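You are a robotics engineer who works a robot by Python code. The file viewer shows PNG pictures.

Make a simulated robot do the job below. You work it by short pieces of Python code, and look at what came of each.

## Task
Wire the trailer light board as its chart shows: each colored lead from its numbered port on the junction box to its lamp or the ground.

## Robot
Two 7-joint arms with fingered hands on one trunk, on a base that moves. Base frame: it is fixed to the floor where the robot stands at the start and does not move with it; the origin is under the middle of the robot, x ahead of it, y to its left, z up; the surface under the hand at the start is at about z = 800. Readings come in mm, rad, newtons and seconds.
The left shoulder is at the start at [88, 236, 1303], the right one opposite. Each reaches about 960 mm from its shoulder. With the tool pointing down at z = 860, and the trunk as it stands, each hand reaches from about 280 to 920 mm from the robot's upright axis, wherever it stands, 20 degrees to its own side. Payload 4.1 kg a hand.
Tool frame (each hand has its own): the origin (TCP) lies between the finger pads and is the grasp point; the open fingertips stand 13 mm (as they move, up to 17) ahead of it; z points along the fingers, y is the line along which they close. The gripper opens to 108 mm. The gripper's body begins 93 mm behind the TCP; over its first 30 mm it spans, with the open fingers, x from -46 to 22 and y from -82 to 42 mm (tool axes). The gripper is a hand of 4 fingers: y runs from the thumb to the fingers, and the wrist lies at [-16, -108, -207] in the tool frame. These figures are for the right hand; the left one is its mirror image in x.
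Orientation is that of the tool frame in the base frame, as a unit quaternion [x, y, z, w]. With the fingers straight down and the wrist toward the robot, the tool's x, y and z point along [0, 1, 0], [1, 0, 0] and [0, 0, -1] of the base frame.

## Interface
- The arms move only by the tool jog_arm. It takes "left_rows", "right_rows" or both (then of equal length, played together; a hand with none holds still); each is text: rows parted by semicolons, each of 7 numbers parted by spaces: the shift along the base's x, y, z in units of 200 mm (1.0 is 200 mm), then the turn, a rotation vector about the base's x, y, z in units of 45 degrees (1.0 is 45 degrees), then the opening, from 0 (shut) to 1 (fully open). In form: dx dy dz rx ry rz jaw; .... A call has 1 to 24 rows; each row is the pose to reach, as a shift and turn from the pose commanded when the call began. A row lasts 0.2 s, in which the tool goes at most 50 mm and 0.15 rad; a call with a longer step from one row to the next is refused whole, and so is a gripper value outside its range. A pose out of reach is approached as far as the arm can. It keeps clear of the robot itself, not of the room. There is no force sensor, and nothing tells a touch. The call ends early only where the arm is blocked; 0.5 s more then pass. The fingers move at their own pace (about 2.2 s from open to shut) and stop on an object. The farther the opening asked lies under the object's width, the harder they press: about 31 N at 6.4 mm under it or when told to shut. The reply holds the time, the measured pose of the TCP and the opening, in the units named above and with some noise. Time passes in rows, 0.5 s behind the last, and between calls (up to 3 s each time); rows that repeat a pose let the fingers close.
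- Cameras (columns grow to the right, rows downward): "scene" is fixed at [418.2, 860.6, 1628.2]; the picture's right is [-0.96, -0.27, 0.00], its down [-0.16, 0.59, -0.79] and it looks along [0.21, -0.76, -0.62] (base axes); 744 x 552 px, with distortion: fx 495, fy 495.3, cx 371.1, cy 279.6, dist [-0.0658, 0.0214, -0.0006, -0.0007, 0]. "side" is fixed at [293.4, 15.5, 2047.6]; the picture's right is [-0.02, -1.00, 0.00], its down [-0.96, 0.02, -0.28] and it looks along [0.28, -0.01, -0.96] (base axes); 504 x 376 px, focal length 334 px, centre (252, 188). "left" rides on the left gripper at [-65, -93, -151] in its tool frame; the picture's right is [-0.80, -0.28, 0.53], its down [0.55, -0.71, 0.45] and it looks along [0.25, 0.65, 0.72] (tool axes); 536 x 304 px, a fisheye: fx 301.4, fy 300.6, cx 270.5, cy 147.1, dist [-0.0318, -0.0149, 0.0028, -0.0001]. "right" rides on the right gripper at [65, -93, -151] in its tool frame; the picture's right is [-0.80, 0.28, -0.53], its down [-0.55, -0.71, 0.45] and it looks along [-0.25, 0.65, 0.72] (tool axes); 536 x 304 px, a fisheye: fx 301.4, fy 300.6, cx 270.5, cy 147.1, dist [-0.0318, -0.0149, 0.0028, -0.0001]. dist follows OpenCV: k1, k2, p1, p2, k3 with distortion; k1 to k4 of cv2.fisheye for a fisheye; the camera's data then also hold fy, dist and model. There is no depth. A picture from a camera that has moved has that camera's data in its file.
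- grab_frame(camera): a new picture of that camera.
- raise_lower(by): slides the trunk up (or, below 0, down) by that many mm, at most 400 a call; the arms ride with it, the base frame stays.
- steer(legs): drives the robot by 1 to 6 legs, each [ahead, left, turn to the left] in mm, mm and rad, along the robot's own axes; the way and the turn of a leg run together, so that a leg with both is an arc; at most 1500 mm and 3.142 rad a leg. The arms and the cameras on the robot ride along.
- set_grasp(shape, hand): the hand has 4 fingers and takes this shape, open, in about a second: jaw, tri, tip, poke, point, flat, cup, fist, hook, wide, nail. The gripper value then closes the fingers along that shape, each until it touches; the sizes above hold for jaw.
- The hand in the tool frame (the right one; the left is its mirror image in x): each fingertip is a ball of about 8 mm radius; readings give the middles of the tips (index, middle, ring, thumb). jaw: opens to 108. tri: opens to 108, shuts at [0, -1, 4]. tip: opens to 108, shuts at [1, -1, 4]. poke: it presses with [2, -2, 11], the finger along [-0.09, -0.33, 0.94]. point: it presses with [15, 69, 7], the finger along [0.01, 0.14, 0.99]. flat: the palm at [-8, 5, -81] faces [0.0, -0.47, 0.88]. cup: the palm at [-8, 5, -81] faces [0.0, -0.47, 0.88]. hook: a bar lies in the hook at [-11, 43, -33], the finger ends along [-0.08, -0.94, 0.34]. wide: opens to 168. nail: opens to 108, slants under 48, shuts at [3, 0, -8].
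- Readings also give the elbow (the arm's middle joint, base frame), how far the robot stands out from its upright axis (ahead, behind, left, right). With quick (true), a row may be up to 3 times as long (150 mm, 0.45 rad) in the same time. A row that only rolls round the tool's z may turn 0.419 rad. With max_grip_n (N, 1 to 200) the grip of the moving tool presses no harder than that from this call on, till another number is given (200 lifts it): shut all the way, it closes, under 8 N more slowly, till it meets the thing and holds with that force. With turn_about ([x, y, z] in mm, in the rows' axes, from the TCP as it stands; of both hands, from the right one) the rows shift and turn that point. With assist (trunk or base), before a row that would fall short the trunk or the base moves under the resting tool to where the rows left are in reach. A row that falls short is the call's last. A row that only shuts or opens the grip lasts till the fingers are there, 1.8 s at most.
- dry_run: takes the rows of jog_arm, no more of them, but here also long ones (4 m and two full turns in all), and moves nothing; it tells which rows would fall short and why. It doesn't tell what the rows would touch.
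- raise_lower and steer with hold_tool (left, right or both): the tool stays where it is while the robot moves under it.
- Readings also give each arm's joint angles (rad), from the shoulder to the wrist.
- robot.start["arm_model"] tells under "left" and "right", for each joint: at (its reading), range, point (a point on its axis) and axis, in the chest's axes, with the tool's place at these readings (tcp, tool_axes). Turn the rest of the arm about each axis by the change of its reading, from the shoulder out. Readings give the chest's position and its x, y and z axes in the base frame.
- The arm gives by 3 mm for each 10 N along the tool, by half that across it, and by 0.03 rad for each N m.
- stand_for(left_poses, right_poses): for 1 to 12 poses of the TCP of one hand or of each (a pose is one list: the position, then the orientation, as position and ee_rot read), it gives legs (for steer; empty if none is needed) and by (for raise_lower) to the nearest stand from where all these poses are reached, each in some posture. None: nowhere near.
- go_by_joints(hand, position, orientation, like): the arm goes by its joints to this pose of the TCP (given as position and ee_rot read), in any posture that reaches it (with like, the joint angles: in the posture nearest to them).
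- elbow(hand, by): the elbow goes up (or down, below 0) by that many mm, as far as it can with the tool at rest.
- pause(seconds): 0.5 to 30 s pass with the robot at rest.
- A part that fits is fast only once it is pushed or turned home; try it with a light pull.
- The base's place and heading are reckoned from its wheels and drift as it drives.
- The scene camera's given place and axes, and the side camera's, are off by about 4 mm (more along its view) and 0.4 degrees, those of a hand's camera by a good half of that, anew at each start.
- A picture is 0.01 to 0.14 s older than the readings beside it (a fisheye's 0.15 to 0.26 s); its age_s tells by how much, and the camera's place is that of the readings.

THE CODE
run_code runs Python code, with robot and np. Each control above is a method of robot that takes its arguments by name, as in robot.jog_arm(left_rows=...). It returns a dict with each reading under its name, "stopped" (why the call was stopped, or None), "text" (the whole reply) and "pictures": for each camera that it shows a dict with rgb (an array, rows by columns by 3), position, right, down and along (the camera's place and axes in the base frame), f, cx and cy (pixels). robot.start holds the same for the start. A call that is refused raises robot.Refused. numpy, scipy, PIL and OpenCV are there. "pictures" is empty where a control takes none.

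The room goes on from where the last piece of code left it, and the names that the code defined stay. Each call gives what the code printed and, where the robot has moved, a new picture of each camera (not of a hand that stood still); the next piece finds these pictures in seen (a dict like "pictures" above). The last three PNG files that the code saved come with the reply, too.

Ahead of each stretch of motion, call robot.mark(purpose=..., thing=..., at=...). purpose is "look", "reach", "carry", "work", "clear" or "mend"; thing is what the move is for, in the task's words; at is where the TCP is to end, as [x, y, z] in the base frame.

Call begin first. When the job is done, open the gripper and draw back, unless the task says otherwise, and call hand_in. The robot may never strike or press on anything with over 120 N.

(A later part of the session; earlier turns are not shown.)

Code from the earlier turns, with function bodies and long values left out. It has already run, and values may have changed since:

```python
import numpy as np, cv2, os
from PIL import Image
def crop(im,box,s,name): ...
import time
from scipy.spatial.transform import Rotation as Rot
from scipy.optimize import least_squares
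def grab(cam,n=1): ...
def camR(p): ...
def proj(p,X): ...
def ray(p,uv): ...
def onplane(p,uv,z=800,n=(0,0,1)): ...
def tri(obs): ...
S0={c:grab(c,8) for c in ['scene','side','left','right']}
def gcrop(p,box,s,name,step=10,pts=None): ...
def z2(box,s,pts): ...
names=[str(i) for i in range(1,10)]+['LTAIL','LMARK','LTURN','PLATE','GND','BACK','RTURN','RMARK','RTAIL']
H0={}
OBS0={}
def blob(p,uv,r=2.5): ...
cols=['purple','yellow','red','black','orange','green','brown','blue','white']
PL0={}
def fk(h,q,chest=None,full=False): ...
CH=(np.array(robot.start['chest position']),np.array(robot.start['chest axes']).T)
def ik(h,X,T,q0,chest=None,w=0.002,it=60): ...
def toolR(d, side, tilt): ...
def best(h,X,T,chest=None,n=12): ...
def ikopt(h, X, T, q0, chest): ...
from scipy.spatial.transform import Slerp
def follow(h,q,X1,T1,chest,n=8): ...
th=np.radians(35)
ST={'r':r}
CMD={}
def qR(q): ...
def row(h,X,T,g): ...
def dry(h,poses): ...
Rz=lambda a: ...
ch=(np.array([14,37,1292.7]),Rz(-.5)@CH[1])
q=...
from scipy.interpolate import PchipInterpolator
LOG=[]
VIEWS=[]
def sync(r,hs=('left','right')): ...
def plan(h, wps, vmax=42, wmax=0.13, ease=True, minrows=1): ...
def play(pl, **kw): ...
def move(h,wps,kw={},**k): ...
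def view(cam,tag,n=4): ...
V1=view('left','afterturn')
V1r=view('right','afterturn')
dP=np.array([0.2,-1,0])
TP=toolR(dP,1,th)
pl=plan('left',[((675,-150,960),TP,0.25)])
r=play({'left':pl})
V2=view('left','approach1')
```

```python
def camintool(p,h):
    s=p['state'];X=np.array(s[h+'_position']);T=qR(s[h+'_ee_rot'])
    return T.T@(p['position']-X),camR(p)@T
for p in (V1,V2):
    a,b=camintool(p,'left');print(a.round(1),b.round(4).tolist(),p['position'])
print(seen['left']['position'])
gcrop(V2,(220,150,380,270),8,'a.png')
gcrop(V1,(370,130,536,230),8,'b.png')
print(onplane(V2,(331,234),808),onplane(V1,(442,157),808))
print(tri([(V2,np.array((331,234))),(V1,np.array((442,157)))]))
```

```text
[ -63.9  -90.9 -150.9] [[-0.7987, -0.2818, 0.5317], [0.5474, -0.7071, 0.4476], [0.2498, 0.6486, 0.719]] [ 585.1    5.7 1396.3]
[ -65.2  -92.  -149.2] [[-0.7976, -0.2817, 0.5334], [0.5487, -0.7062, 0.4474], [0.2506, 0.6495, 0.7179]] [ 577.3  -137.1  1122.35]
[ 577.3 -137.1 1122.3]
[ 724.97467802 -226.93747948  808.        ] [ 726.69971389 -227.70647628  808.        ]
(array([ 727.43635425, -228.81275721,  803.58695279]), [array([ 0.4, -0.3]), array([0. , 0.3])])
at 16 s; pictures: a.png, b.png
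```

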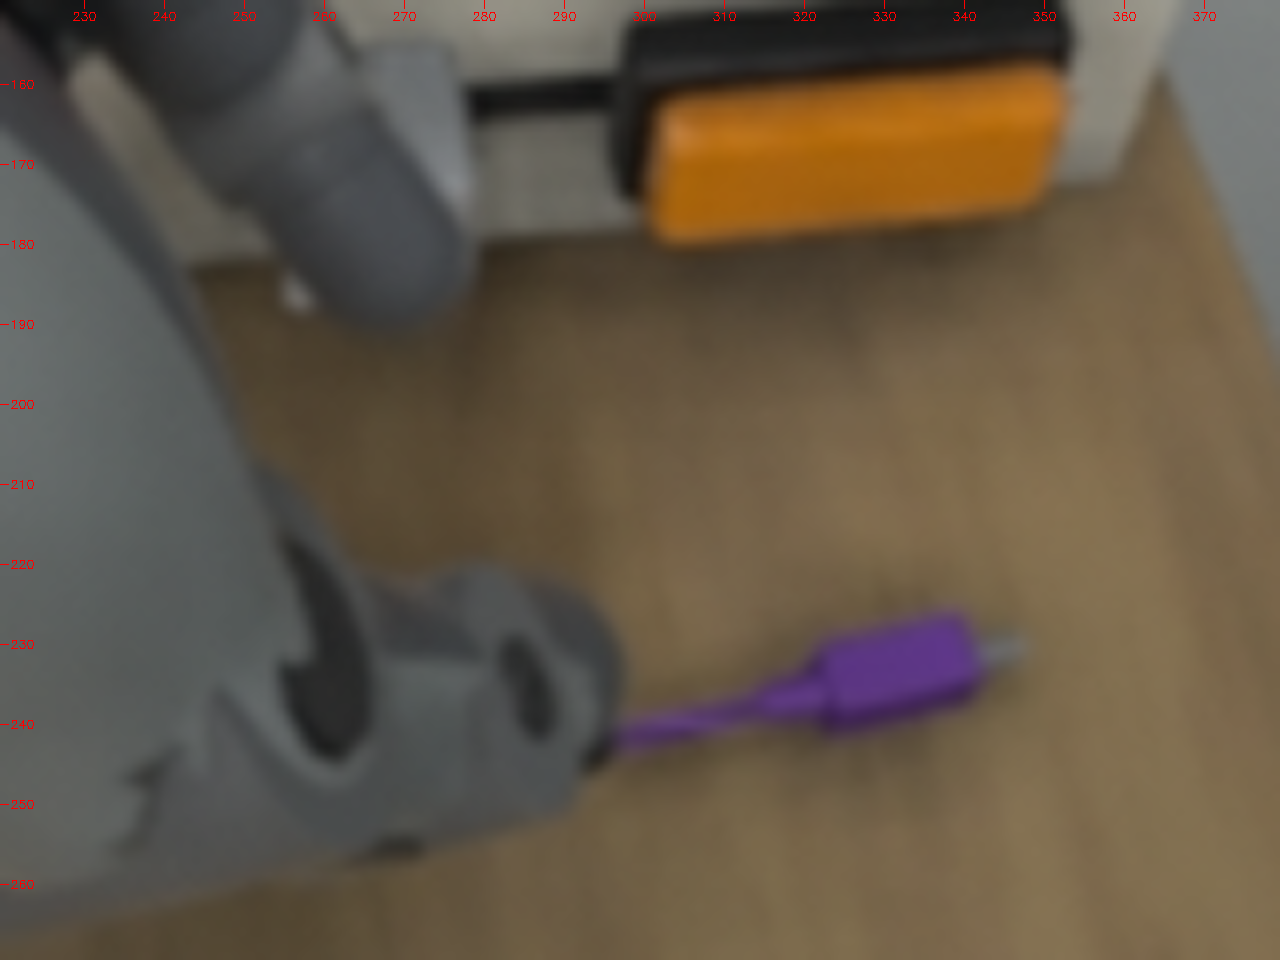

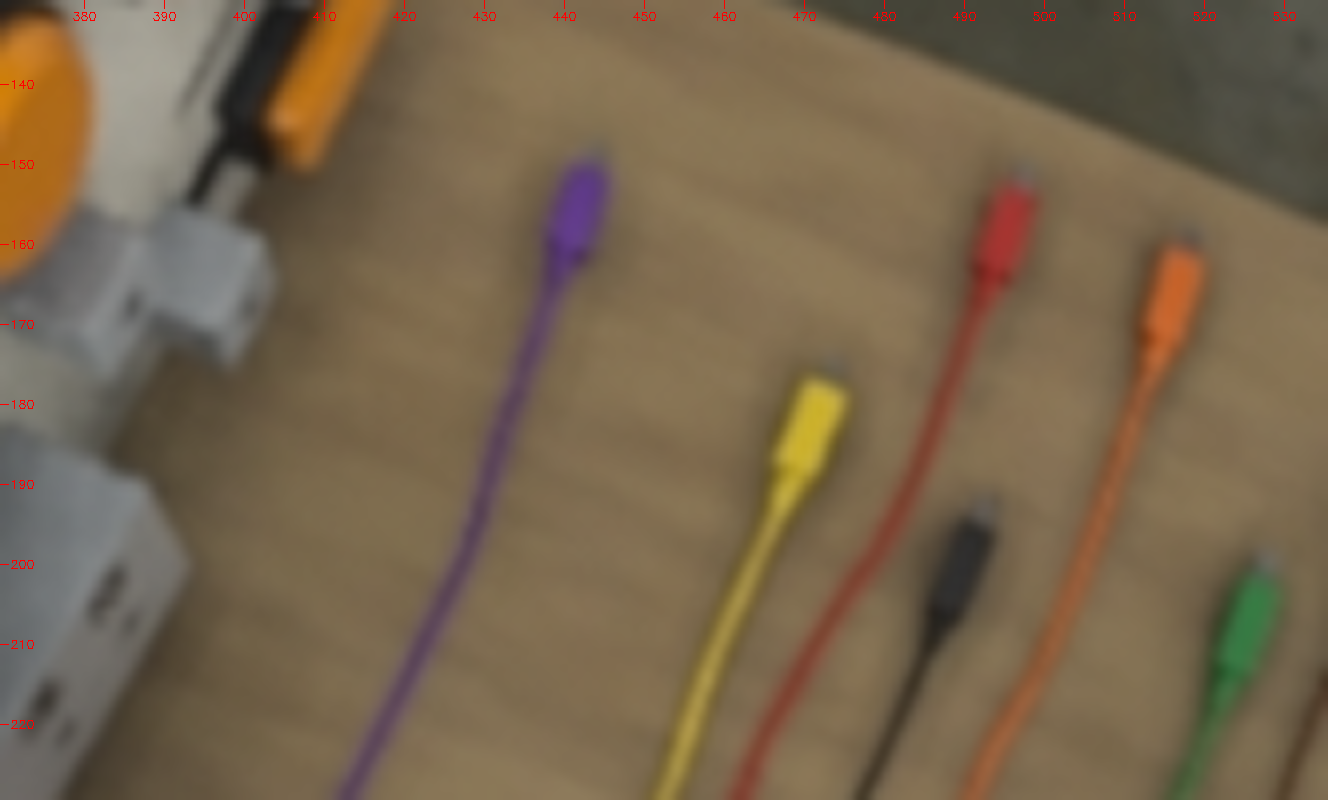

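```python
a=onplane(V2,(348,230.5),804);b=onplane(V2,(314,237.7),804);dP=(a-b)/np.linalg.norm(a-b);print(a,b,dP)
s=V2['state'];Xs=np.array(s['left_position']);Ts=qR(s['left_ee_rot'])
print(proj(V2,[Xs+Ts@np.array(f) for f in s['left_fingertips']]),proj(V2,Xs))
TP=toolR(dP,1,th)
los=TP@np.array([-65,-93,-151.]);los/=np.linalg.norm(los)
Xh=np.array([727,-229,812])+los*50-dP*14
r=move('left',[(Xh,TP,0.25)])
V3=view('left','hover1',6)
gcrop(V3,(230,150,350,250),10,'a.png')
a,b=camintool(V3,'left');print(a.round(1),b.round(4).tolist(),r['left_fingertips'])
```

```text
[ 728.7168591  -249.98413154  804.        ] [ 724.48288007 -206.8992464   804.        ] [ 0.09779954 -0.99520613  0.        ]
[[269.7476063  187.21358232]
 [205.95463372 192.36393381]
 [172.75484033 208.02638391]
 [283.67249825 238.05044238]] [[273.11430743 207.78818738]]
left t 19.1 at [701.2, -206.2, 855.1] err [0.9 2.5 0.5] [0.004 0.002 0.002] w 27.2 elbow [461.2, 233.8, 1016.4] q [0.557, 0.524, -0.909, 1.573, 0.012, -1.018, 1.967] chest z 1292.0
[ -65.2  -91.6 -150.7] [[-0.7978, -0.2856, 0.531], [0.5502, -0.705, 0.4474], [0.2466, 0.6491, 0.7196]] [[0.5, 20.5, 3.6], [9.1, -3.4, -50.9], [26.4, -7.1, -59.1], [0.5, -22.1, 3.0]]
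at 21 s; pictures: scene, left, side, a.png
```

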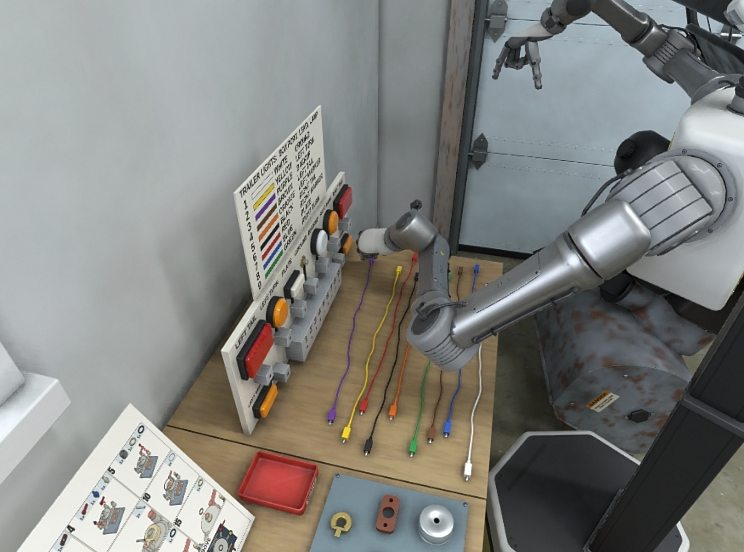

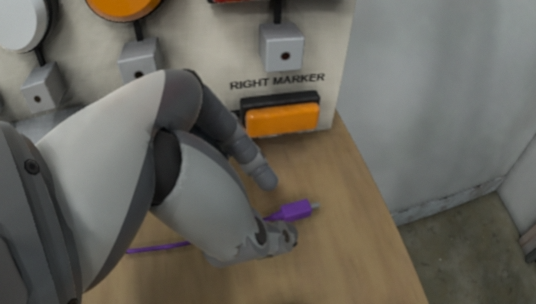

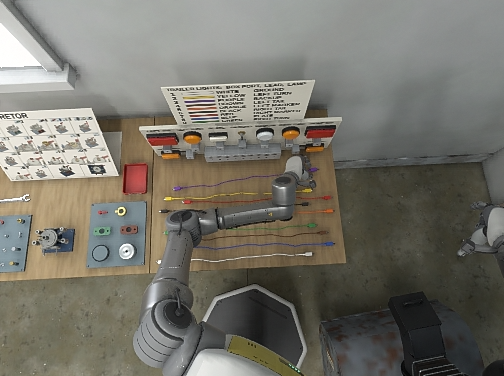

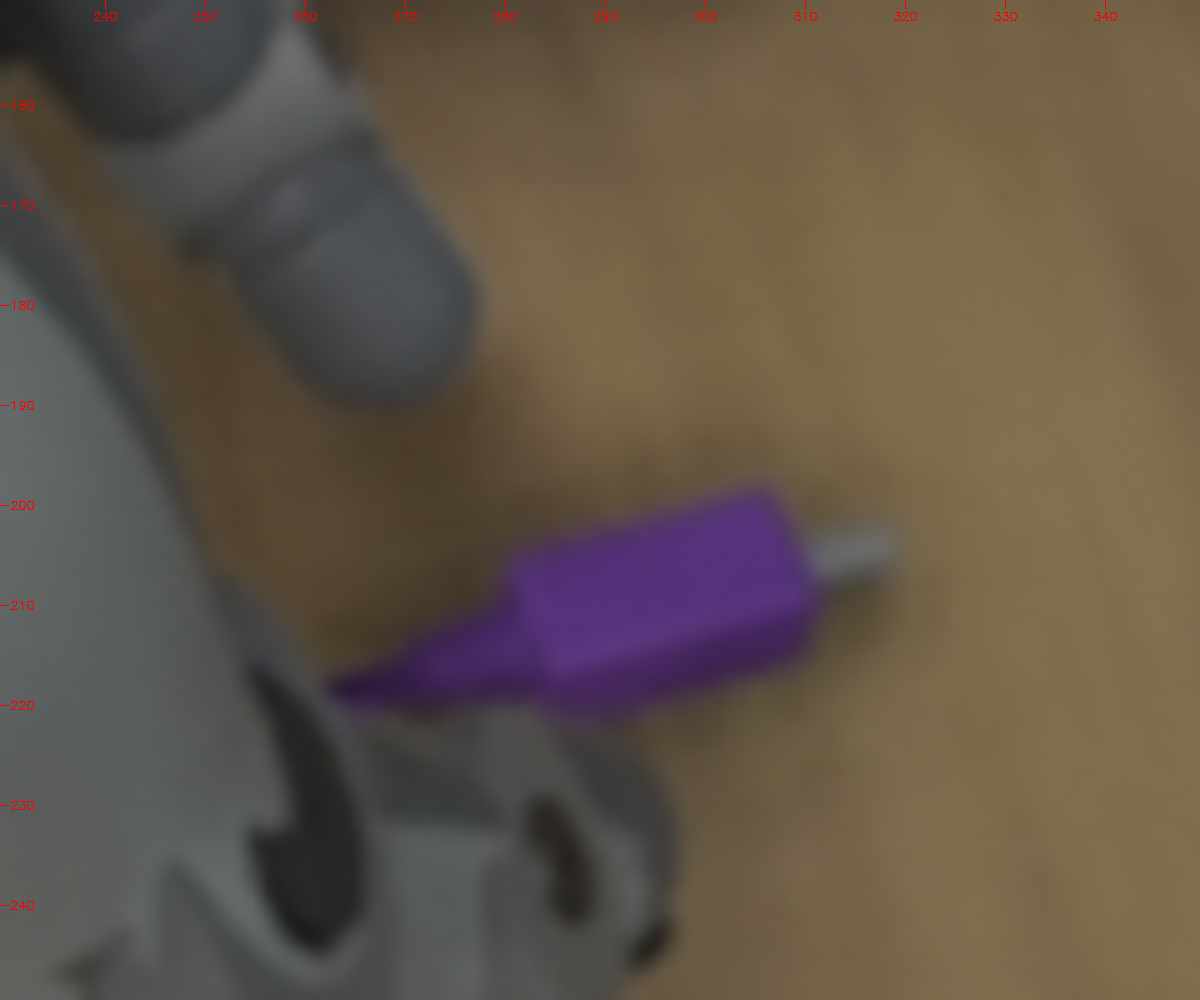

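```python
from scipy.ndimage import map_coordinates, gaussian_filter
def samp(p,uv):
    im=p['frgb'] if 'frgb' in p else p['rgb'].astype(np.float32)
    return np.stack([map_coordinates(im[:,:,c],[uv[...,1],uv[...,0]],order=3,mode='nearest') for c in range(3)],-1)
def findedges(p,uv,nr,R=2.5):
    t=np.arange(-R-.5,R+.51,0.25)
    pts=uv[:,None,:]+t[None,:,None]*nr[:,None,:]
    v=samp(p,pts);g=np.linalg.norm(v[:,4:]-v[:,:-4],axis=2);tt=t[2:-2]
    k=g.argmax(1);ok=(k>0)&(k<len(tt)-1);k=np.clip(k,1,len(tt)-2);i=np.arange(len(k))
    a,b,c=g[i,k-1],g[i,k],g[i,k+1];off=tt[k]+0.25*0.5*(a-c)/np.minimum(a-2*b+c,-1e-6)
    return off,b*ok
def boxedges(C,Rm,dims,cam,n=(8,4,3)):
    # box centre C, axes Rm (cols: pin dir, left, up); returns visible edge samples (local coords, local dirs)
    h=np.array(dims[:3])/2;cl=Rm.T@(cam-C);vis=lambda ax,s:s*cl[ax]>h[ax]
    S=[];D=[];K=[]
    for ax in range(3):
        o=[a for a in range(3) if a!=ax]
        for s0 in(-1,1):
            for s1 in(-1,1):
                v=vis(o[0],s0)+0+vis(o[1],s1)
                if v:
                    for t in np.linspace(-.7,.7,n[ax]):
                        q=np.zeros(3);q[ax]=t;q[o[0]]=s0;q[o[1]]=s1;S.append(q);D.append(np.eye(3)[ax]);K.append(v)
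    return np.array(S),np.array(D),np.array(K)
def drawbox(a,box,s,p,C,Rm,dims,pin=9):
    h=np.array(dims[:3])/2;S,D,K=boxedges(C,Rm,dims,p['position'],(12,6,5))
    pts=list(C+(S*h)@Rm.T)+[C+Rm[:,0]*(h[0]+t) for t in (0,pin/2,pin)]
    for u,v in proj(p,pts): cv2.circle(a,(int((u-box[0]+.5)*s),int((v-box[1]+.5)*s)),1,(0,255,255),-1)
def flatR(yaw): return Rz(yaw)
# corners picked by eye: top face (rear far, front far, front near, rear near), bottom front near, pin tip
c3=np.array([(279.8,205.2),(306.3,197.7),(311.2,208.7),(284.6,216.6),(309.8,214.8),(319.8,203.8)])
c2=np.array([(320.8,229.7),(339.7,225.7),(342.5,233.5),(323.4,237.9),(341.5,237.2),(348.3,230.3)])
def mp(x):
    C=x[:3];Rm=Rz(x[3]);L,W,H,pl=x[4:8]
    q=np.array([(-L/2,W/2,H/2),(L/2,W/2,H/2),(L/2,-W/2,H/2),(-L/2,-W/2,H/2),(L/2,-W/2,-H/2),(L/2+pl,0,0)])
    return C+q@Rm.T
f=lambda x:np.r_[(proj(V3,mp(x))-c3).ravel(),(proj(V2,mp(x))-c2).ravel()]
o=least_squares(f,[727,-229,805,-1.4,22,12,10,9]);print(o.x.round(2),o.fun.round(1))
for p in (V2,V3):
    X,T,_=p['cmd']['left'];print((T.T@(p['position']-X)).round(1),(camR(p)@T).round(4).tolist())
obs=[(V2,blob(V2,(336,134),3.5)),(V3,blob(V3,(285.5,56),5))];print(obs[0][1],obs[1][1],tri(obs))
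gcrop(V3,(240,10,330,90),10,'a.png');
```

```text
[ 735.69 -233.85  787.97   -1.46   25.     11.91   10.43   11.08] [-0.4  0.4 -0.1  0.9 -0.2  0.8 -0.9  0.3 -0.3  0.6 -0.6  0.1  0.9 -0.6
  0.6 -0.7  0.8 -0.4  1.  -0.6 -0.  -0.5  0.6 -1.2]
[ -67.1  -93.3 -151.2] [[-0.795, -0.2838, 0.5361], [0.5523, -0.7041, 0.4464], [0.2507, 0.651, 0.7165]]
[ -64.4  -90.2 -152.2] [[-0.7964, -0.2834, 0.5343], [0.5501, -0.7067, 0.445], [0.2515, 0.6483, 0.7186]]
[336.06811241 134.01856289] [284.86296437  55.57478137] (array([ 788.83920766, -229.17005825,  909.4627674 ]), [array([ 1.1, -0.3]), array([-1.6,  0.6])])
at 21 s; pictures: a.png
```

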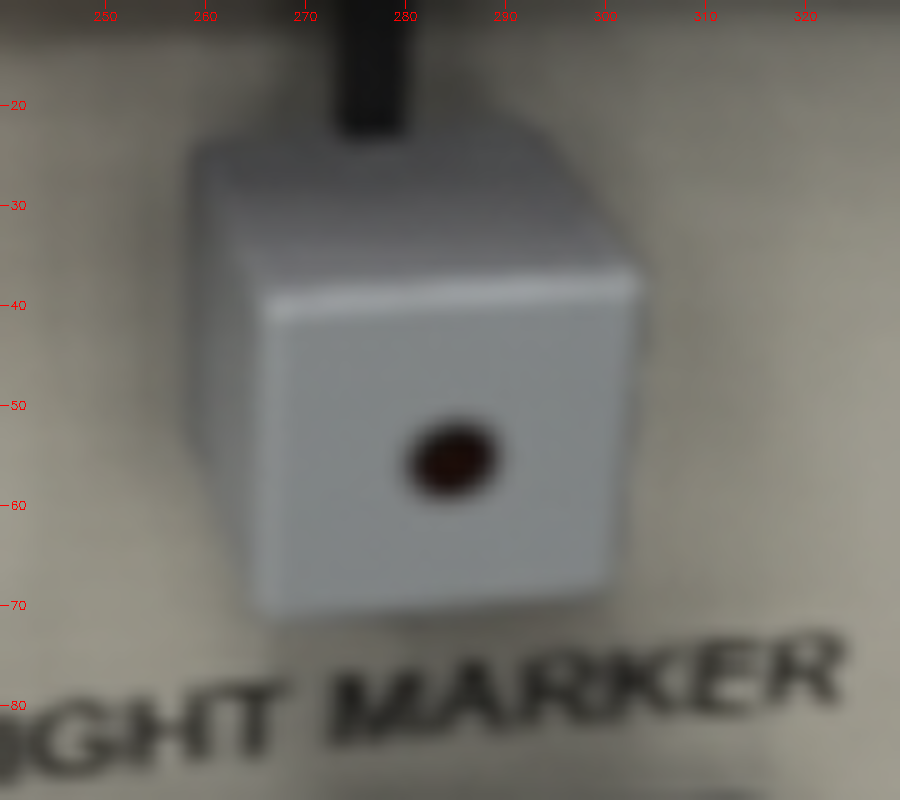

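```python
from scipy.special import ndtr
DIM=dict(L=23.,W=11.,H=10.,pl=10.,pr=2.25,sl=10.,s0=3.8,s1=2.5)
SIG={'left':0.95,'right':0.95,'scene':0.6,'side':0.5}
def softpoly(P,xx,yy,s=0.2):
    P=np.array(P);a=np.sum(P[:,0]*np.roll(P[:,1],-1)-P[:,1]*np.roll(P[:,0],-1));sg=1 if a>0 else -1
    d=np.full(xx.shape,1e3,np.float32)
    for i in range(len(P)):
        e=P[(i+1)%len(P)]-P[i];n=np.hypot(*e)
        if n<1e-6: continue
        d=np.minimum(d,sg*(e[0]*(yy-P[i,1])-e[1]*(xx-P[i,0]))/n)
    return np.clip(d/(2*s)+.5,0,1)
def hull(P):
    P=np.array(P);return P[cv2.convexHull((P-P.mean(0)).astype(np.float32)*100,returnPoints=False)[:,0]]
def rings(C,Rm,spec,n=12):
    a=np.arange(n)*2*np.pi/n
    return np.vstack([C+np.c_[np.full(n,x),r*np.cos(a),r*np.sin(a)]@Rm.T for x,r in spec])
def plugmasks(p,C,Rm,D,xx,yy,pinlen=None):
    h=np.array([D['L'],D['W'],D['H']])/2;cl=Rm.T@(p['position']-C);faces=[]
    sg=np.array([[a,b,c] for a in(-1,1) for b in(-1,1) for c in(-1,1)])
    body=softpoly(hull(proj(p,C+(sg*h)@Rm.T)),xx,yy,1/6)
    for ax in (2,1,0):
        s=np.sign(cl[ax]);o=[a for a in range(3) if a!=ax];q=np.zeros((4,3));q[:,ax]=s;q[:,o[0]]=[-1,1,1,-1];q[:,o[1]]=[-1,-1,1,1]
        faces.append(softpoly(proj(p,C+(q*h)@Rm.T),xx,yy,1/6)*(abs(cl[ax])>h[ax]))
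    tot=np.maximum(sum(faces),1e-6);faces=[f/tot*body for f in faces]
    pl=D['pl'] if pinlen is None else pinlen;pr=D['pr']
    pin=softpoly(hull(proj(p,rings(C,Rm,[(h[0],pr),(h[0]+pl-pr*.8,pr),(h[0]+pl-pr*.25,pr*.75),(h[0]+pl,pr*.35)]))),xx,yy,1/6)
    sr=softpoly(hull(proj(p,rings(C,Rm,[(-h[0],D['s0']),(-h[0]-D['sl'],D['s1'])]))),xx,yy,1/6)
    if cl[0]>h[0]: faces=[f*(1-pin) for f in faces]
    else: pin=pin*(1-body)
    if cl[0]<-h[0]: faces=[f*(1-sr) for f in faces]
    else: sr=sr*(1-body)
    return faces+[pin,sr]
class PF:
    def __init__(s,p,C,Rm,D=None,margin=4,excl=None,ss=3,rear=4,pinlen=None):
        s.p=p;D=D or DIM;s.ss=ss;s.pinlen=pinlen;s.sig=SIG[p.get('cam','left')]
        h=np.array([D['L'],D['W'],D['H']])/2
        q=np.array([[a,b,c] for a in(-h[0]-rear,h[0]) for b in(-h[1],h[1]) for c in(-h[2],h[2])]+[[h[0]+(D['pl'] if pinlen is None else pinlen),b,c] for b in(-2.3,2.3) for c in (-2.3,2.3)])
        P=hull(proj(p,C+q@Rm.T));Hh,Ww=p['rgb'].shape[:2]
        x0,y0=np.maximum(np.floor(P.min(0)-margin-4).astype(int),0);x1,y1=np.minimum(np.ceil(P.max(0)+margin+5).astype(int),[Ww,Hh]);s.box=(x0,y0,x1,y1)
        yy,xx=np.mgrid[y0:y1,x0:x1].astype(np.float32)
        m=softpoly(P,xx,yy,margin)>0
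        cq=proj(p,[C-Rm[:,0]*(h[0]+rear),C]);e=cq[1]-cq[0]
        m&=((xx-cq[0,0])*e[0]+(yy-cq[0,1])*e[1])>-np.hypot(*e)*1.0
        if excl is not None: m&=~excl[y0:y1,x0:x1]
        s.m=m;im=p['frgb'] if 'frgb' in p else p['rgb'].astype(np.float32);s.im=im[y0:y1,x0:x1];s.Y=s.im[m]
        s.gx=((xx-xx.mean())/20)[m];s.gy=((yy-yy.mean())/20)[m]
        s.yy,s.xx=np.meshgrid(y0-.5+(np.arange((y1-y0)*ss)+.5)/ss,x0-.5+(np.arange((x1-x0)*ss)+.5)/ss,indexing='ij');s.xx=s.xx.astype(np.float32);s.yy=s.yy.astype(np.float32)
    def basis(s,C,Rm,D,du=(0,0),sig=None):
        ms=plugmasks(s.p,C,Rm,D,s.xx-du[0],s.yy-du[1],s.pinlen);sig=sig or s.sig;sh=s.m.shape
        B=[cv2.resize(cv2.GaussianBlur(m.astype(np.float32),(0,0),sig*s.ss),sh[::-1],interpolation=cv2.INTER_AREA) for m in ms]
        al=sum(B);halo=cv2.GaussianBlur(al,(0,0),3.5)[s.m];B=[b[s.m] for b in B];bg=1-al[s.m]
        return np.array(B+[bg,bg*s.gx,bg*s.gy,bg*halo,bg*halo*s.gx,bg*halo*s.gy]).T
    def res(s,C,Rm,D=None,du=(0,0),sig=None):
        A=s.basis(C,Rm,D or DIM,du,sig).astype(float);c=np.linalg.solve(A.T@A+1e-3*np.eye(A.shape[1]),A.T@s.Y);s.fit=A@c;s.c=c
        return (s.fit-s.Y).ravel()
    def show(s,z=8):
        a=s.im.copy();b=s.im*0;b[s.m]=s.fit;g=1.6 if s.im.mean()<110 else 1
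        return cv2.resize(np.clip(np.hstack([a,b])*g,0,255).astype(np.uint8),None,fx=z,fy=z,interpolation=cv2.INTER_CUBIC)
def lsq(f,x0,step,it=12,tol=0.03):
    x=np.array(x0,float);step=np.array(step,float);r=f(x);lam=1e-3
    for k in range(it):
        J=np.array([(f(x+np.eye(len(x))[i]*step)-f(x-np.eye(len(x))[i]*step))/2 for i in range(len(x))]).T
        H=J.T@J;g=J.T@r
        for t in range(6):
            dx=-np.linalg.solve(H+lam*np.diag(np.diag(H))+1e-9*np.eye(len(x)),g);r2=f(x+dx*step)
            if r2@r2<r@r: x=x+dx*step;r=r2;lam/=3;break
            lam*=8
        else: break
        if np.abs(dx).max()<tol*3: break
    f(x);return x,np.sqrt(np.mean(r**2))
def stack(ims,name):
    w=max(i.shape[1] for i in ims);Image.fromarray(np.vstack([np.pad(i,((0,4),(0,w-i.shape[1]),(0,0))) for i in ims])).save(name)
thumb=np.zeros((304,536),np.uint8);cv2.fillPoly(thumb,[np.array([(240,195),(262,216),(275,218),(284,217),(294,220),(300,228),(300,256),(200,280)])],1);thumb=thumb>0
outs=[]
for p in (V2,V3):
    C0=onplane(p,(331.3,233.5) if p is V2 else (295.5,209.7),803)
    F=PF(p,C0,Rz(-1.46),excl=thumb,rear=8)
    def f(x):
        D=dict(DIM,L=x[3],W=x[4],H=x[5],pl=x[6],pr=x[7],s0=x[9])
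        return F.res(np.r_[x[:2],803],Rz(x[2]),D,sig=x[8])
    t=time.time();x,e=lsq(f,[C0[0],C0[1],-1.46,23,11,10,10,2.25,.95,3.8],[.1,.1,.005,.1,.1,.1,.1,.05,.03,.05]);print(x.round(2),e,time.time()-t);outs.append(F.show())
stack(outs,'a.png')
```

```text
[ 727.59 -229.08   -1.44   23.13   11.23    7.8    10.05    1.77    1.05
    2.96] 2.6943102788532816 0.8238012790679932
[ 727.54 -231.27   -1.43   23.68   12.1     7.29    9.96    1.84    1.29
    3.28] 3.136373277066476 2.186100482940674
at 21 s; pictures: a.png
```

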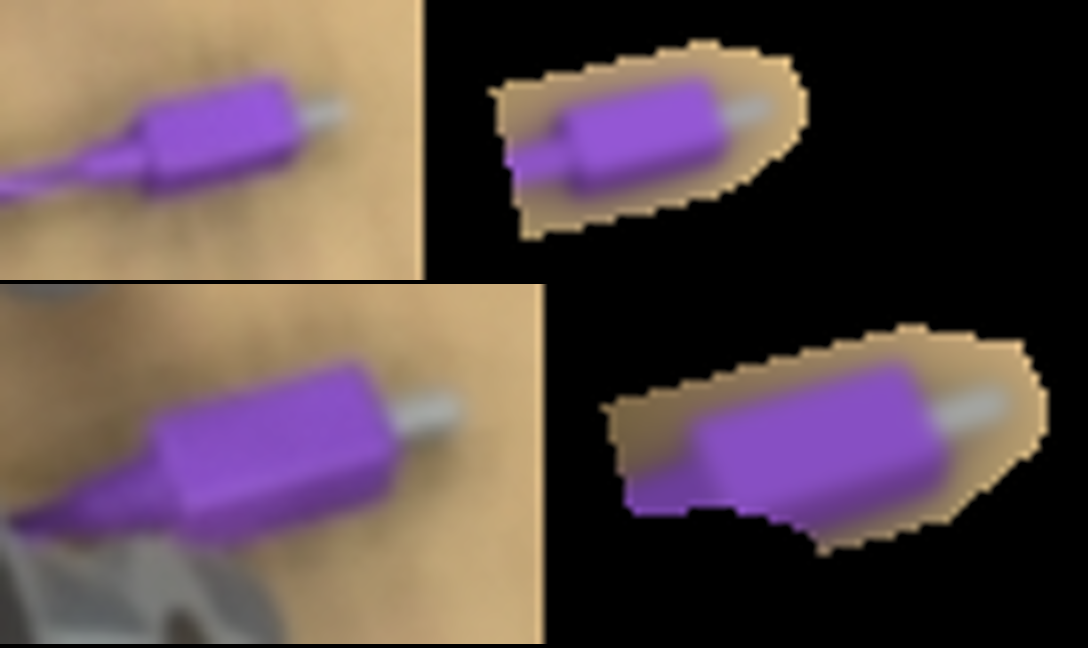

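```python
DIM=dict(L=24.,W=12.,H=9.,pl=10.,pr=2.0,sl=10.,s0=3.4,s1=2.4,b=1.3)
SG=np.array([[a,b,c] for a in(-1,1) for b in(-1,1) for c in(-1,1)])
RD=np.array([[1,0,0],[0,1,0],[0,0,1],[.707,.707,0],[.707,0,.707],[0,.707,.707]])
def plugmasks(p,C,Rm,D,xx,yy,pinlen=None):
    h=np.array([D['L'],D['W'],D['H']])/2;cl=Rm.T@(p['position']-C);faces=[];b=D['b']
    V=(SG[:,None,:]*((h-b)[None,None,:]+b*RD[None])).reshape(-1,3)
    body=softpoly(hull(proj(p,C+V@Rm.T)),xx,yy,1/6)
    h2=h-0.3*b
    for ax in (2,1,0):
        s=np.sign(cl[ax]);o=[a for a in range(3) if a!=ax];q=np.zeros((4,3));q[:,ax]=s;q[:,o[0]]=[-1,1,1,-1];q[:,o[1]]=[-1,-1,1,1]
        faces.append((softpoly(proj(p,C+(q*h2)@Rm.T),xx,yy,0.9)**2+1e-4*(ax==2))*(abs(cl[ax])>h[ax] or ax==2))
    tot=np.maximum(sum(faces),1e-6);faces=[f/tot*body for f in faces]
    pl=D['pl'] if pinlen is None else pinlen;pr=D['pr']
    pin=softpoly(hull(proj(p,rings(C,Rm,[(h[0],pr),(h[0]+pl-pr*.8,pr),(h[0]+pl-pr*.25,pr*.75),(h[0]+pl,pr*.35)]))),xx,yy,1/6)
    sr=softpoly(hull(proj(p,rings(C,Rm,[(-h[0],D['s0']),(-h[0]-D['sl'],D['s1'])]))),xx,yy,1/6)
    if cl[0]>h[0]: faces=[f*(1-pin) for f in faces]
    else: pin=pin*(1-body)
    if cl[0]<-h[0]: faces=[f*(1-sr) for f in faces]
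    else: sr=sr*(1-body)
    return faces+[pin,sr]
for k in S0: S0[k]['cam']=k
VW={'sL':S0['left'],'sR':S0['right'],'scene':S0['scene'],'side':S0['side'],'V1':V1,'V1r':V1r,'V2':V2,'V3':V3}
def colorpeak(p,uv,col,R=6):
    im=p['frgb'];x,y=int(round(uv[0])),int(round(uv[1]));x0,y0=max(x-R,0),max(y-R,0)
    pa=im[y0:y+R+1,x0:x+R+1];bg=np.median(im[max(y-R-6,0):y+R+7,max(x-R-6,0):x+R+7].reshape(-1,3),0)
    d=gaussian_filter(np.linalg.norm(pa-bg,axis=2),2.2);k=np.unravel_index(d.argmax(),d.shape);return np.array([x0+k[1],y0+k[0]],float)
def fitflat(p,C0,yaw,z,excl=None,rear=6,fixyaw=False):
    for rep in range(2):
        F=PF(p,np.r_[C0[:2],z],Rz(yaw),excl=excl,rear=rear,margin=3)
        sc=np.linalg.norm(p['position']-C0)/p['f']*0.15
        if fixyaw: x,e=lsq(lambda x:F.res(np.r_[x[:2],z],Rz(yaw)),C0[:2],[sc,sc]);x=np.r_[x,yaw]
        else: x,e=lsq(lambda x:F.res(np.r_[x[:2],z],Rz(x[2])),[C0[0],C0[1],yaw],[sc,sc,sc/15])
        mv=np.linalg.norm(x[:2]-C0[:2]);C0=np.r_[x[:2],z];yaw=x[2]
        if mv<sc*7: break
    return C0,yaw,e,F
POBS={};tiles=[]
vis={'sL':[(c,'L') for c in cols[:5]],'sR':[(c,'R') for c in cols[:5]],'scene':list(PL0),'side':list(PL0),'V1':[(c,'R') for c in cols[:6]],'V1r':[(c,'R') for c in cols[:8]],'V2':[('purple','R')],'V3':[('purple','R')]}
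t=time.time()
for vn,ks in vis.items():
    p=VW[vn];rowt=[]
    for k in ks:
        uv=proj(p,PL0[k]-[0,0,3])[0]
        if vn in('V2','V3'): uv=np.array((331.3,233.5) if vn=='V2' else (295.5,209.7))
        elif vn not in('scene','side'): uv=colorpeak(p,uv,k[0],7)
        C,yaw,e,F=fitflat(p,onplane(p,uv,805),np.pi/2*(1 if k[1]=='L' else -1)+0.05,805,thumb if vn in('V2','V3') else None)
        POBS[vn,k]=(proj(p,C)[0],yaw,e);rowt.append(cv2.resize(F.show(4),(150,70)))
    for i in range(0,len(rowt),9): tiles.append(np.hstack(rowt[i:i+9]))
    print(vn,[(round(POBS[vn,k][1],2),round(POBS[vn,k][2],1)) for k in ks])
stack(tiles,'a.png');print(time.time()-t)
```

```text
sL [(np.float64(1.68), np.float64(3.0)), (np.float64(1.6), np.float64(3.6)), (np.float64(1.58), np.float64(5.2)), (np.float64(1.6), np.float64(6.8)), (np.float64(1.59), np.float64(5.2))]
sR [(np.float64(-1.44), np.float64(2.9)), (np.float64(-1.52), np.float64(4.6)), (np.float64(-1.56), np.float64(4.0)), (np.float64(-1.55), np.float64(3.8)), (np.float64(-1.54), np.float64(4.1))]
scene [(np.float64(1.69), np.float64(6.8)), (np.float64(-1.44), np.float64(4.5)), (np.float64(1.62), np.float64(11.9)), (np.float64(-1.51), np.float64(7.9)), (np.float64(1.59), np.float64(8.0)), (np.float64(-1.53), np.float64(6.8)), (np.float64(1.61), np.float64(10.3)), (np.float64(-1.52), np.float64(5.1)), (np.float64(1.6), np.float64(7.7)), (np.float64(-1.6), np.float64(8.2)), (np.float64(1.61), np.float64(7.3)), (np.float64(-1.53), np.float64(4.3)), (np.float64(1.6), np.float64(11.2)), (np.float64(-1.54), np.float64(5.3)), (np.float64(1.6), np.float64(10.2)), (np.float64(-1.55), np.float64(5.9)), (np.float64(1.61), np.float64(13.7)), (np.float64(-1.56), np.float64(11.3))]
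side [(np.float64(1.71), np.float64(9.2)), (np.float64(-1.48), np.float64(6.1)), (np.float64(1.64), np.float64(11.6)), (np.float64(-1.56), np.float64(11.6)), (np.float64(1.58), np.float64(12.5)), (np.float64(-1.53), np.float64(4.8)), (np.float64(1.6), np.float64(11.6)), (np.float64(-1.51), np.float64(7.3)), (np.float64(1.57), np.float64(10.1)), (np.float64(-1.51), np.float64(4.5)), (np.float64(1.61), np.float64(9.1)), (np.float64(-1.53), np.float64(5.4)), (np.float64(1.61), np.float64(10.9)), (np.float64(-1.56), np.float64(4.9)), (np.float64(1.57), np.float64(9.3)), (np.float64(-1.55), np.float64(6.7)), (np.float64(1.57), np.float64(13.0)), (np.float64(-1.49), np.float64(11.2))]
V1 [(np.float64(-1.45), np.float64(2.5)), (np.float64(-1.52), np.float64(3.7)), (np.float64(-1.56), np.float64(5.3)), (np.float64(-1.54), np.float64(4.9)), (np.float64(-1.51), np.float64(4.2)), (np.float64(-1.53), np.float64(5.4))]
V1r [(np.float64(-1.42), np.float64(5.2)), (np.float64(-1.54), np.float64(6.7)), (np.float64(-1.54), np.float64(5.0)), (np.float64(-1.55), np.float64(5.6)), (np.float64(-1.54), np.float64(6.1)), (np.float64(-1.54), np.float64(4.5)), (np.float64(-1.58), np.float64(4.7)), (np.float64(-1.59), np.float64(5.6))]
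V2 [(np.float64(-1.44), np.float64(2.7))]
V3 [(np.float64(-1.42), np.float64(3.3))]
13.013969659805298
at 21 s; pictures: a.png
```

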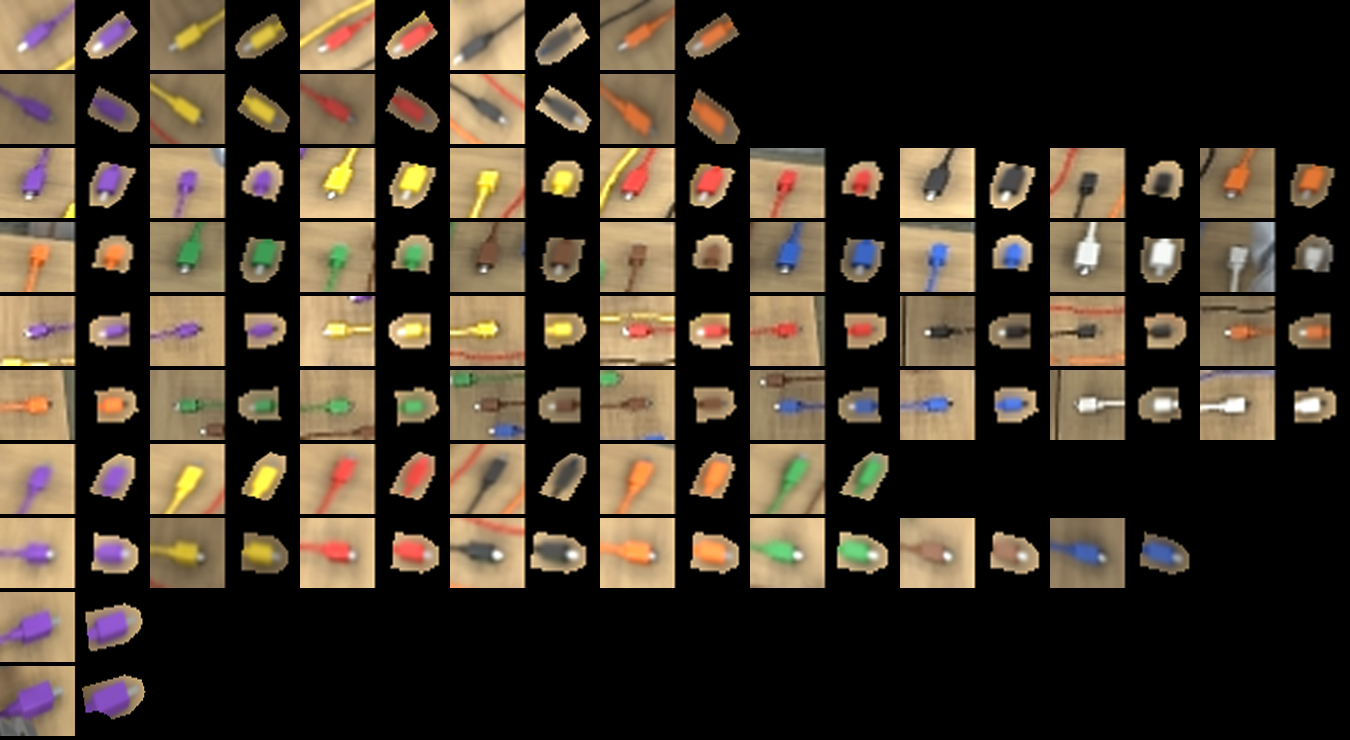

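```python
HOBS={}
for n in names:
    for p,uv in OBS0[n]:
        vn={'left':'sL','right':'sR','scene':'scene'}[p['cam']]
        if vn=='scene':
            u2=blob(p,uv,1.6); uv=u2 if np.linalg.norm(u2-uv)<0.8 else uv
        if vn=='sR' and n=='LMARK': continue
        if vn=='sL' and n=='RMARK': continue
        HOBS[vn,n]=uv
HOBS['V2','RTAIL']=blob(V2,(336,134),4);HOBS['V3','RTAIL']=blob(V3,(285,55.5),6.5)
HOBS['V3','BACK']=blob(V3,(37,99),5);HOBS['V3','RTURN']=blob(V3,(139,75),5)
del HOBS['V3','RTURN']
HOBS['V1','9']=blob(V1,(385.5,207),2);HOBS['V1','8']=blob(V1,(377.7,221),2);HOBS['V1','RTURN']=blob(V1,(386,167.7),2)
tl=[]
for vn,box,s in (('V1r',(0,30,80,100),6),('V3',(15,70,165,120),6),('V1',(300,150,410,304),5)):
    p=VW[vn];tl.append(gcrop(p,box,s,None,pts=[uv for (a,b),uv in HOBS.items() if a==vn]))
stack(tl,'a.png')
print(proj(V1r,[H0[n]+[6,0,-8] for n in('RTAIL','RTURN','RMARK')]))
```

```text
[[45.51516854 59.32371579]
 [ 7.50111268 54.90537805]
 [22.06535482 77.68831459]]
at 21 s; pictures: a.png
```

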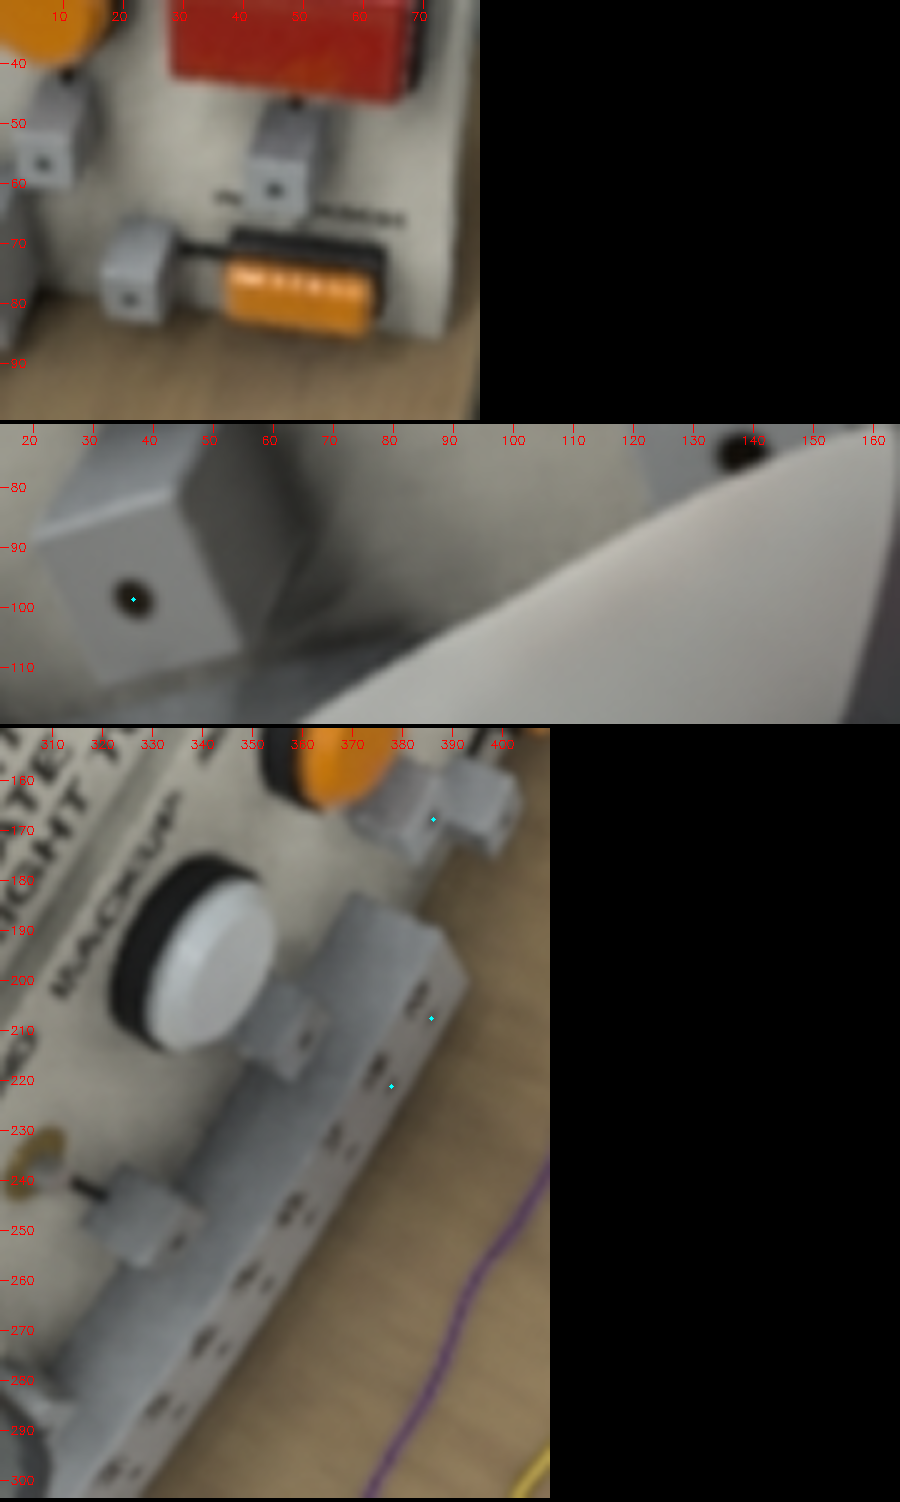

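```python
for n,uv in {'BACK':(360.8,211.5),'GND':(335,252),'7':(369.5,234.3),'6':(361.3,247.3),'5':(353.2,260.5),'4':(344.2,273.8),'3':(335.5,286.2),'2':(326.5,298.7)}.items(): HOBS['V1',n]=blob(V1,uv,2)
for n,uv in {'RTAIL':(45.3,61),'RTURN':(6.5,56.5),'RMARK':(21,79.3)}.items(): HOBS['V1r',n]=blob(V1r,uv,2.3)
HOBS['V3','RTURN']=np.array([138.1,74.5])
def boardpts(g):
    pitch,yT,yM,yU,yP,zU,zM,xs=g
    B={str(i):np.array([0,(5-i)*pitch,0]) for i in range(1,10)}
    for n,y,z in (('LTAIL',yT,zU),('LMARK',yM,zM),('LTURN',yU,zU),('PLATE',yP,zU),('GND',0,zU),('BACK',-yP,zU),('RTURN',-yU,zU),('RMARK',-yM,zM),('RTAIL',-yT,zU)): B[n]=np.array([xs,y,z])
    return B
def adj(p,d,W=None):
    # d: 6-vector in the camera's own axes (mm, rad); W: world transform (R,t)
    R=camR(p);pos=p['position']+d[:3]@R;R=Rot.from_rotvec(d[3:]).as_matrix().T@R
    if W is not None: pos=W[0]@pos+W[1];R=R@W[0].T
    q=dict(p);q['position']=pos;q['right'],q['down'],q['along']=R;return q
GRP={'sL':0,'sR':0}
def BA(show=True,extra=None):
    vns=list(VW);pk=sorted({k for (v,k) in POBS})
    x0=np.r_[np.zeros(12),np.zeros(3),[767,48,835,0.03],[30,275,205,170,81,75,10,12],805,np.zeros(6*len(vns)),np.array([PL0[k][:2] for k in pk]).ravel()]
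    def unpack(x):
        m={'left':x[:6],'right':x[6:12]};W=(Rz(x[14]),np.r_[x[12:14],0]);o=28;cams={}
        for i,v in enumerate(vns):
            d=x[o+6*i:o+6*i+6];c=VW[v]['cam'];cams[v]=adj(VW[v],d+m.get(c,0),W if v in GRP else None)
        Hs={n:x[15:18]+Rz(x[18])@b for n,b in boardpts(x[19:27]).items()}
        Pp={k:np.r_[x[o+6*len(vns)+2*i:o+6*len(vns)+2*i+2],x[27]] for i,k in enumerate(pk)}
        return cams,Hs,Pp
    hv={v:[n for (a,n) in HOBS if a==v] for v in vns};pv={v:[k for (a,k) in POBS if a==v] for v in vns}
    def f(x,det=False):
        cams,Hs,Pp=unpack(x);r=[x[:12]/np.tile([2,2,2.5,.004,.004,.004],2),x[12:15]/[4,4,.006],[(x[19]-30)/.1]]
        for i,v in enumerate(vns):
            fixed=VW[v]['cam'] in('scene','side');d=x[28+6*i:34+6*i]
            r.append(d/([4,4,6,.007,.007,.007] if fixed else [1,1,1,.002,.002,.002]))
            a=(proj(cams[v],[Hs[n] for n in hv[v]])-[HOBS[v,n] for n in hv[v]]) if hv[v] else np.zeros((0,2))
            b=(proj(cams[v],[Pp[k] for k in pv[v]])-[POBS[v,k][0] for k in pv[v]]) if pv[v] else np.zeros((0,2))
            r+= [a.ravel()/.25,b.ravel()/.25]
            if det: print(v,d[:3].round(1),(d[3:]*1000).round(1),'rms',np.sqrt((a**2).mean()).round(2) if len(a) else '-',np.sqrt((b**2).mean()).round(2) if len(b) else '-')
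        return np.concatenate(r)
    o=least_squares(f,x0,loss='soft_l1',f_scale=2,x_scale='jac');x=o.x;sd=np.sqrt(np.diag(np.linalg.inv(o.jac.T@o.jac)))
    if show:
        f(x,True);print('mountL',x[:6].round(4),'mountR',x[6:12].round(4),'W',x[12:15].round(4));print('board',x[15:19].round(3),sd[15:19].round(3),'geo',x[19:27].round(2),'plug z',x[27].round(2),sd[27].round(2))
    return x,unpack(x)
xba,(CAMS,HS,PP)=BA()
print({k:v.round(1).tolist() for k,v in PP.items()})
```

```text
sL [ 0.2  0.3 -0. ] [ 0.2 -0.1  0.4] rms 0.69 1.17
sR [-0.  -0.   0.3] [ 0.9 -0.2  0.8] rms 0.09 0.24
scene [-4.5  2.1  1.1] [-3.1  0.  -0.4] rms 0.34 0.35
side [-0.3  0.8  0.5] [ 2.6 -3.8  2.3] rms - 0.25
V1 [-0.1 -0.  -0.2] [-0.8  1.  -2. ] rms 0.11 0.92
V1r [ 0.3 -0.  -0.1] [ 0.1  1.  -0.3] rms 0.19 0.29
V2 [ 0.5 -0.2 -0.5] [0.  0.5 0.7] rms 0.11 0.1
V3 [-0.6  0.1  0.4] [-0.1 -0.5 -0.1] rms 0.11 0.11
mountL [ 0.022   0.7232 -2.4756 -0.0025  0.0041 -0.0036] mountR [ 1.2301 -0.1783  1.3686  0.0044  0.0032  0.002 ] W [-8.7050e-01 -1.1803e+00 -9.0000e-04]
board [7.65308e+02 4.50000e+01 8.37108e+02 2.80000e-02] [1.809e+00 1.418e+00 2.180e+00 2.000e-03] geo [ 29.97 274.73 204.94 171.84  82.06  74.61   2.17  11.82] plug z 805.28 2.33
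{('black', 'L'): [571.6, 345.4, 805.3], ('black', 'R'): [585.1, -186.0, 805.3], ('blue', 'L'): [432.9, 271.2, 805.3], ('blue', 'R'): [432.8, -265.8, 805.3], ('brown', 'L'): [460.0, 292.0, 805.3], ('brown', 'R'): [474.8, -244.3, 805.3], ('green', 'L'): [488.4, 329.8, 805.3], ('green', 'R'): [503.2, -205.9, 805.3], ('orange', 'L'): [544.6, 259.7, 805.3], ('orange', 'R'): [556.2, -277.4, 805.3], ('purple', 'L'): [659.3, 303.0, 805.3], ('purple', 'R'): [723.7, -230.7, 805.3], ('red', 'L'): [604.6, 263.8, 805.3], ('red', 'R'): [608.9, -272.6, 805.3], ('white', 'L'): [382.4, 350.1, 805.3], ('white', 'R'): [397.5, -187.4, 805.3], ('yellow', 'L'): [619.2, 334.9, 805.3], ('yellow', 'R'): [639.2, -202.8, 805.3]}
at 21 s; pictures: none, as the robot has not moved
```

```python
for (v,n),uv in list(HOBS.items()):
    e=proj(CAMS[v],HS[n])[0]-uv
    if np.linalg.norm(e)>0.9: print(v,n,e.round(1));del HOBS[v,n]
for (v,k),o in list(POBS.items()):
    e=proj(CAMS[v],PP[k])[0]-o[0]
    if np.linalg.norm(e)>0.9:
        print(v,k,e.round(1))
        if v not in('scene','side'): del POBS[v,k]
xba,(CAMS,HS,PP)=BA()
# nominal camera in tool frame
def toolcam(h,mount=None):
    s=-1 if h=='left' else 1
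    p=dict(VW['sL']);p['position']=np.array([65.*s,-93,-151]);p['cam']=h
    p['right']=np.array([-0.7975,0.283*s,-0.533*s]);p['down']=np.array([-0.549*s,-0.706,0.4465]);p['along']=np.array([-0.2497*s,0.649,0.7185])
    return p if mount is None else adj(p,mount)
tc=toolcam('left',xba[:6])
def circ(p,c,r):
    d=np.array(c)-p['position'];d/=np.linalg.norm(d);a=np.cross(d,[0,0,1.]);a/=np.linalg.norm(a);b=np.cross(d,a)
    return proj(p,[c+r*(a*np.cos(t)+b*np.sin(t)) for t in np.linspace(0,6.28,24)])
a=gcrop(np.clip(V1['frgb']*1.5,0,255).astype(np.uint8),(220,105,290,170),9,None,pts=circ(tc,np.array([-1.5,59.7,3.7]),7.5))
b=gcrop(np.clip(V3['frgb']*1.5,0,255).astype(np.uint8),(235,150,310,260),9,None,pts=np.vstack([circ(tc,np.array([0,19.5,4]),7.5),circ(tc,np.array([1,-21.3,3]),7.5)]))
Image.fromarray(np.hstack([np.pad(a,((0,b.shape[0]-a.shape[0]),(0,0),(0,0))),b])).save('a.png')
```

```text
scene 9 [ 0.2 -1.3]
sL LMARK [-2.  -3.3]
sL ('black', 'L') [-3.5  1.2]
scene ('black', 'L') [ 0.  -1.9]
side ('black', 'L') [ 1.1 -0.2]
V1 ('red', 'R') [ 0.6 -1.7]
V1 ('black', 'R') [ 1.1 -2.2]
sL [0.2 0.3 0.1] [ 0.1  0.5 -0.3] rms 0.09 0.14
sR [0.  0.  0.2] [ 0.7 -0.2  0.7] rms 0.1 0.12
scene [-5.1  1.6 -0.1] [-3.4  0.2 -1.3] rms 0.27 0.13
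side [ 0.1  0.6 -1.2] [ 2.7 -3.9  1.7] rms - 0.13
V1 [0.1 0.  0.1] [-0.8  0.6 -1.1] rms 0.09 0.22
V1r [ 0.3 -0.  -0. ] [ 0.3  1.1 -0.2] rms 0.2 0.27
V2 [ 0.4 -0.2 -0.6] [0.  0.5 0.7] rms 0.12 0.11
V3 [-0.7  0.1  0.2] [ 0.1 -0.7 -0.2] rms 0.1 0.11
mountL [ 0.2501  0.598  -1.6013 -0.0025  0.0041 -0.0037] mountR [1.4591 0.0466 1.0895 0.0049 0.0041 0.0022] W [-8.2650e-01 -1.5349e+00 -2.0000e-04]
board [7.65786e+02 4.49030e+01 8.36889e+02 2.80000e-02] [1.769e+00 1.415e+00 2.112e+00 2.000e-03] geo [ 29.98 274.9  205.46 171.92  82.08  74.41   2.68  11.94] plug z 805.23 2.25
at 21 s; pictures: a.png
```

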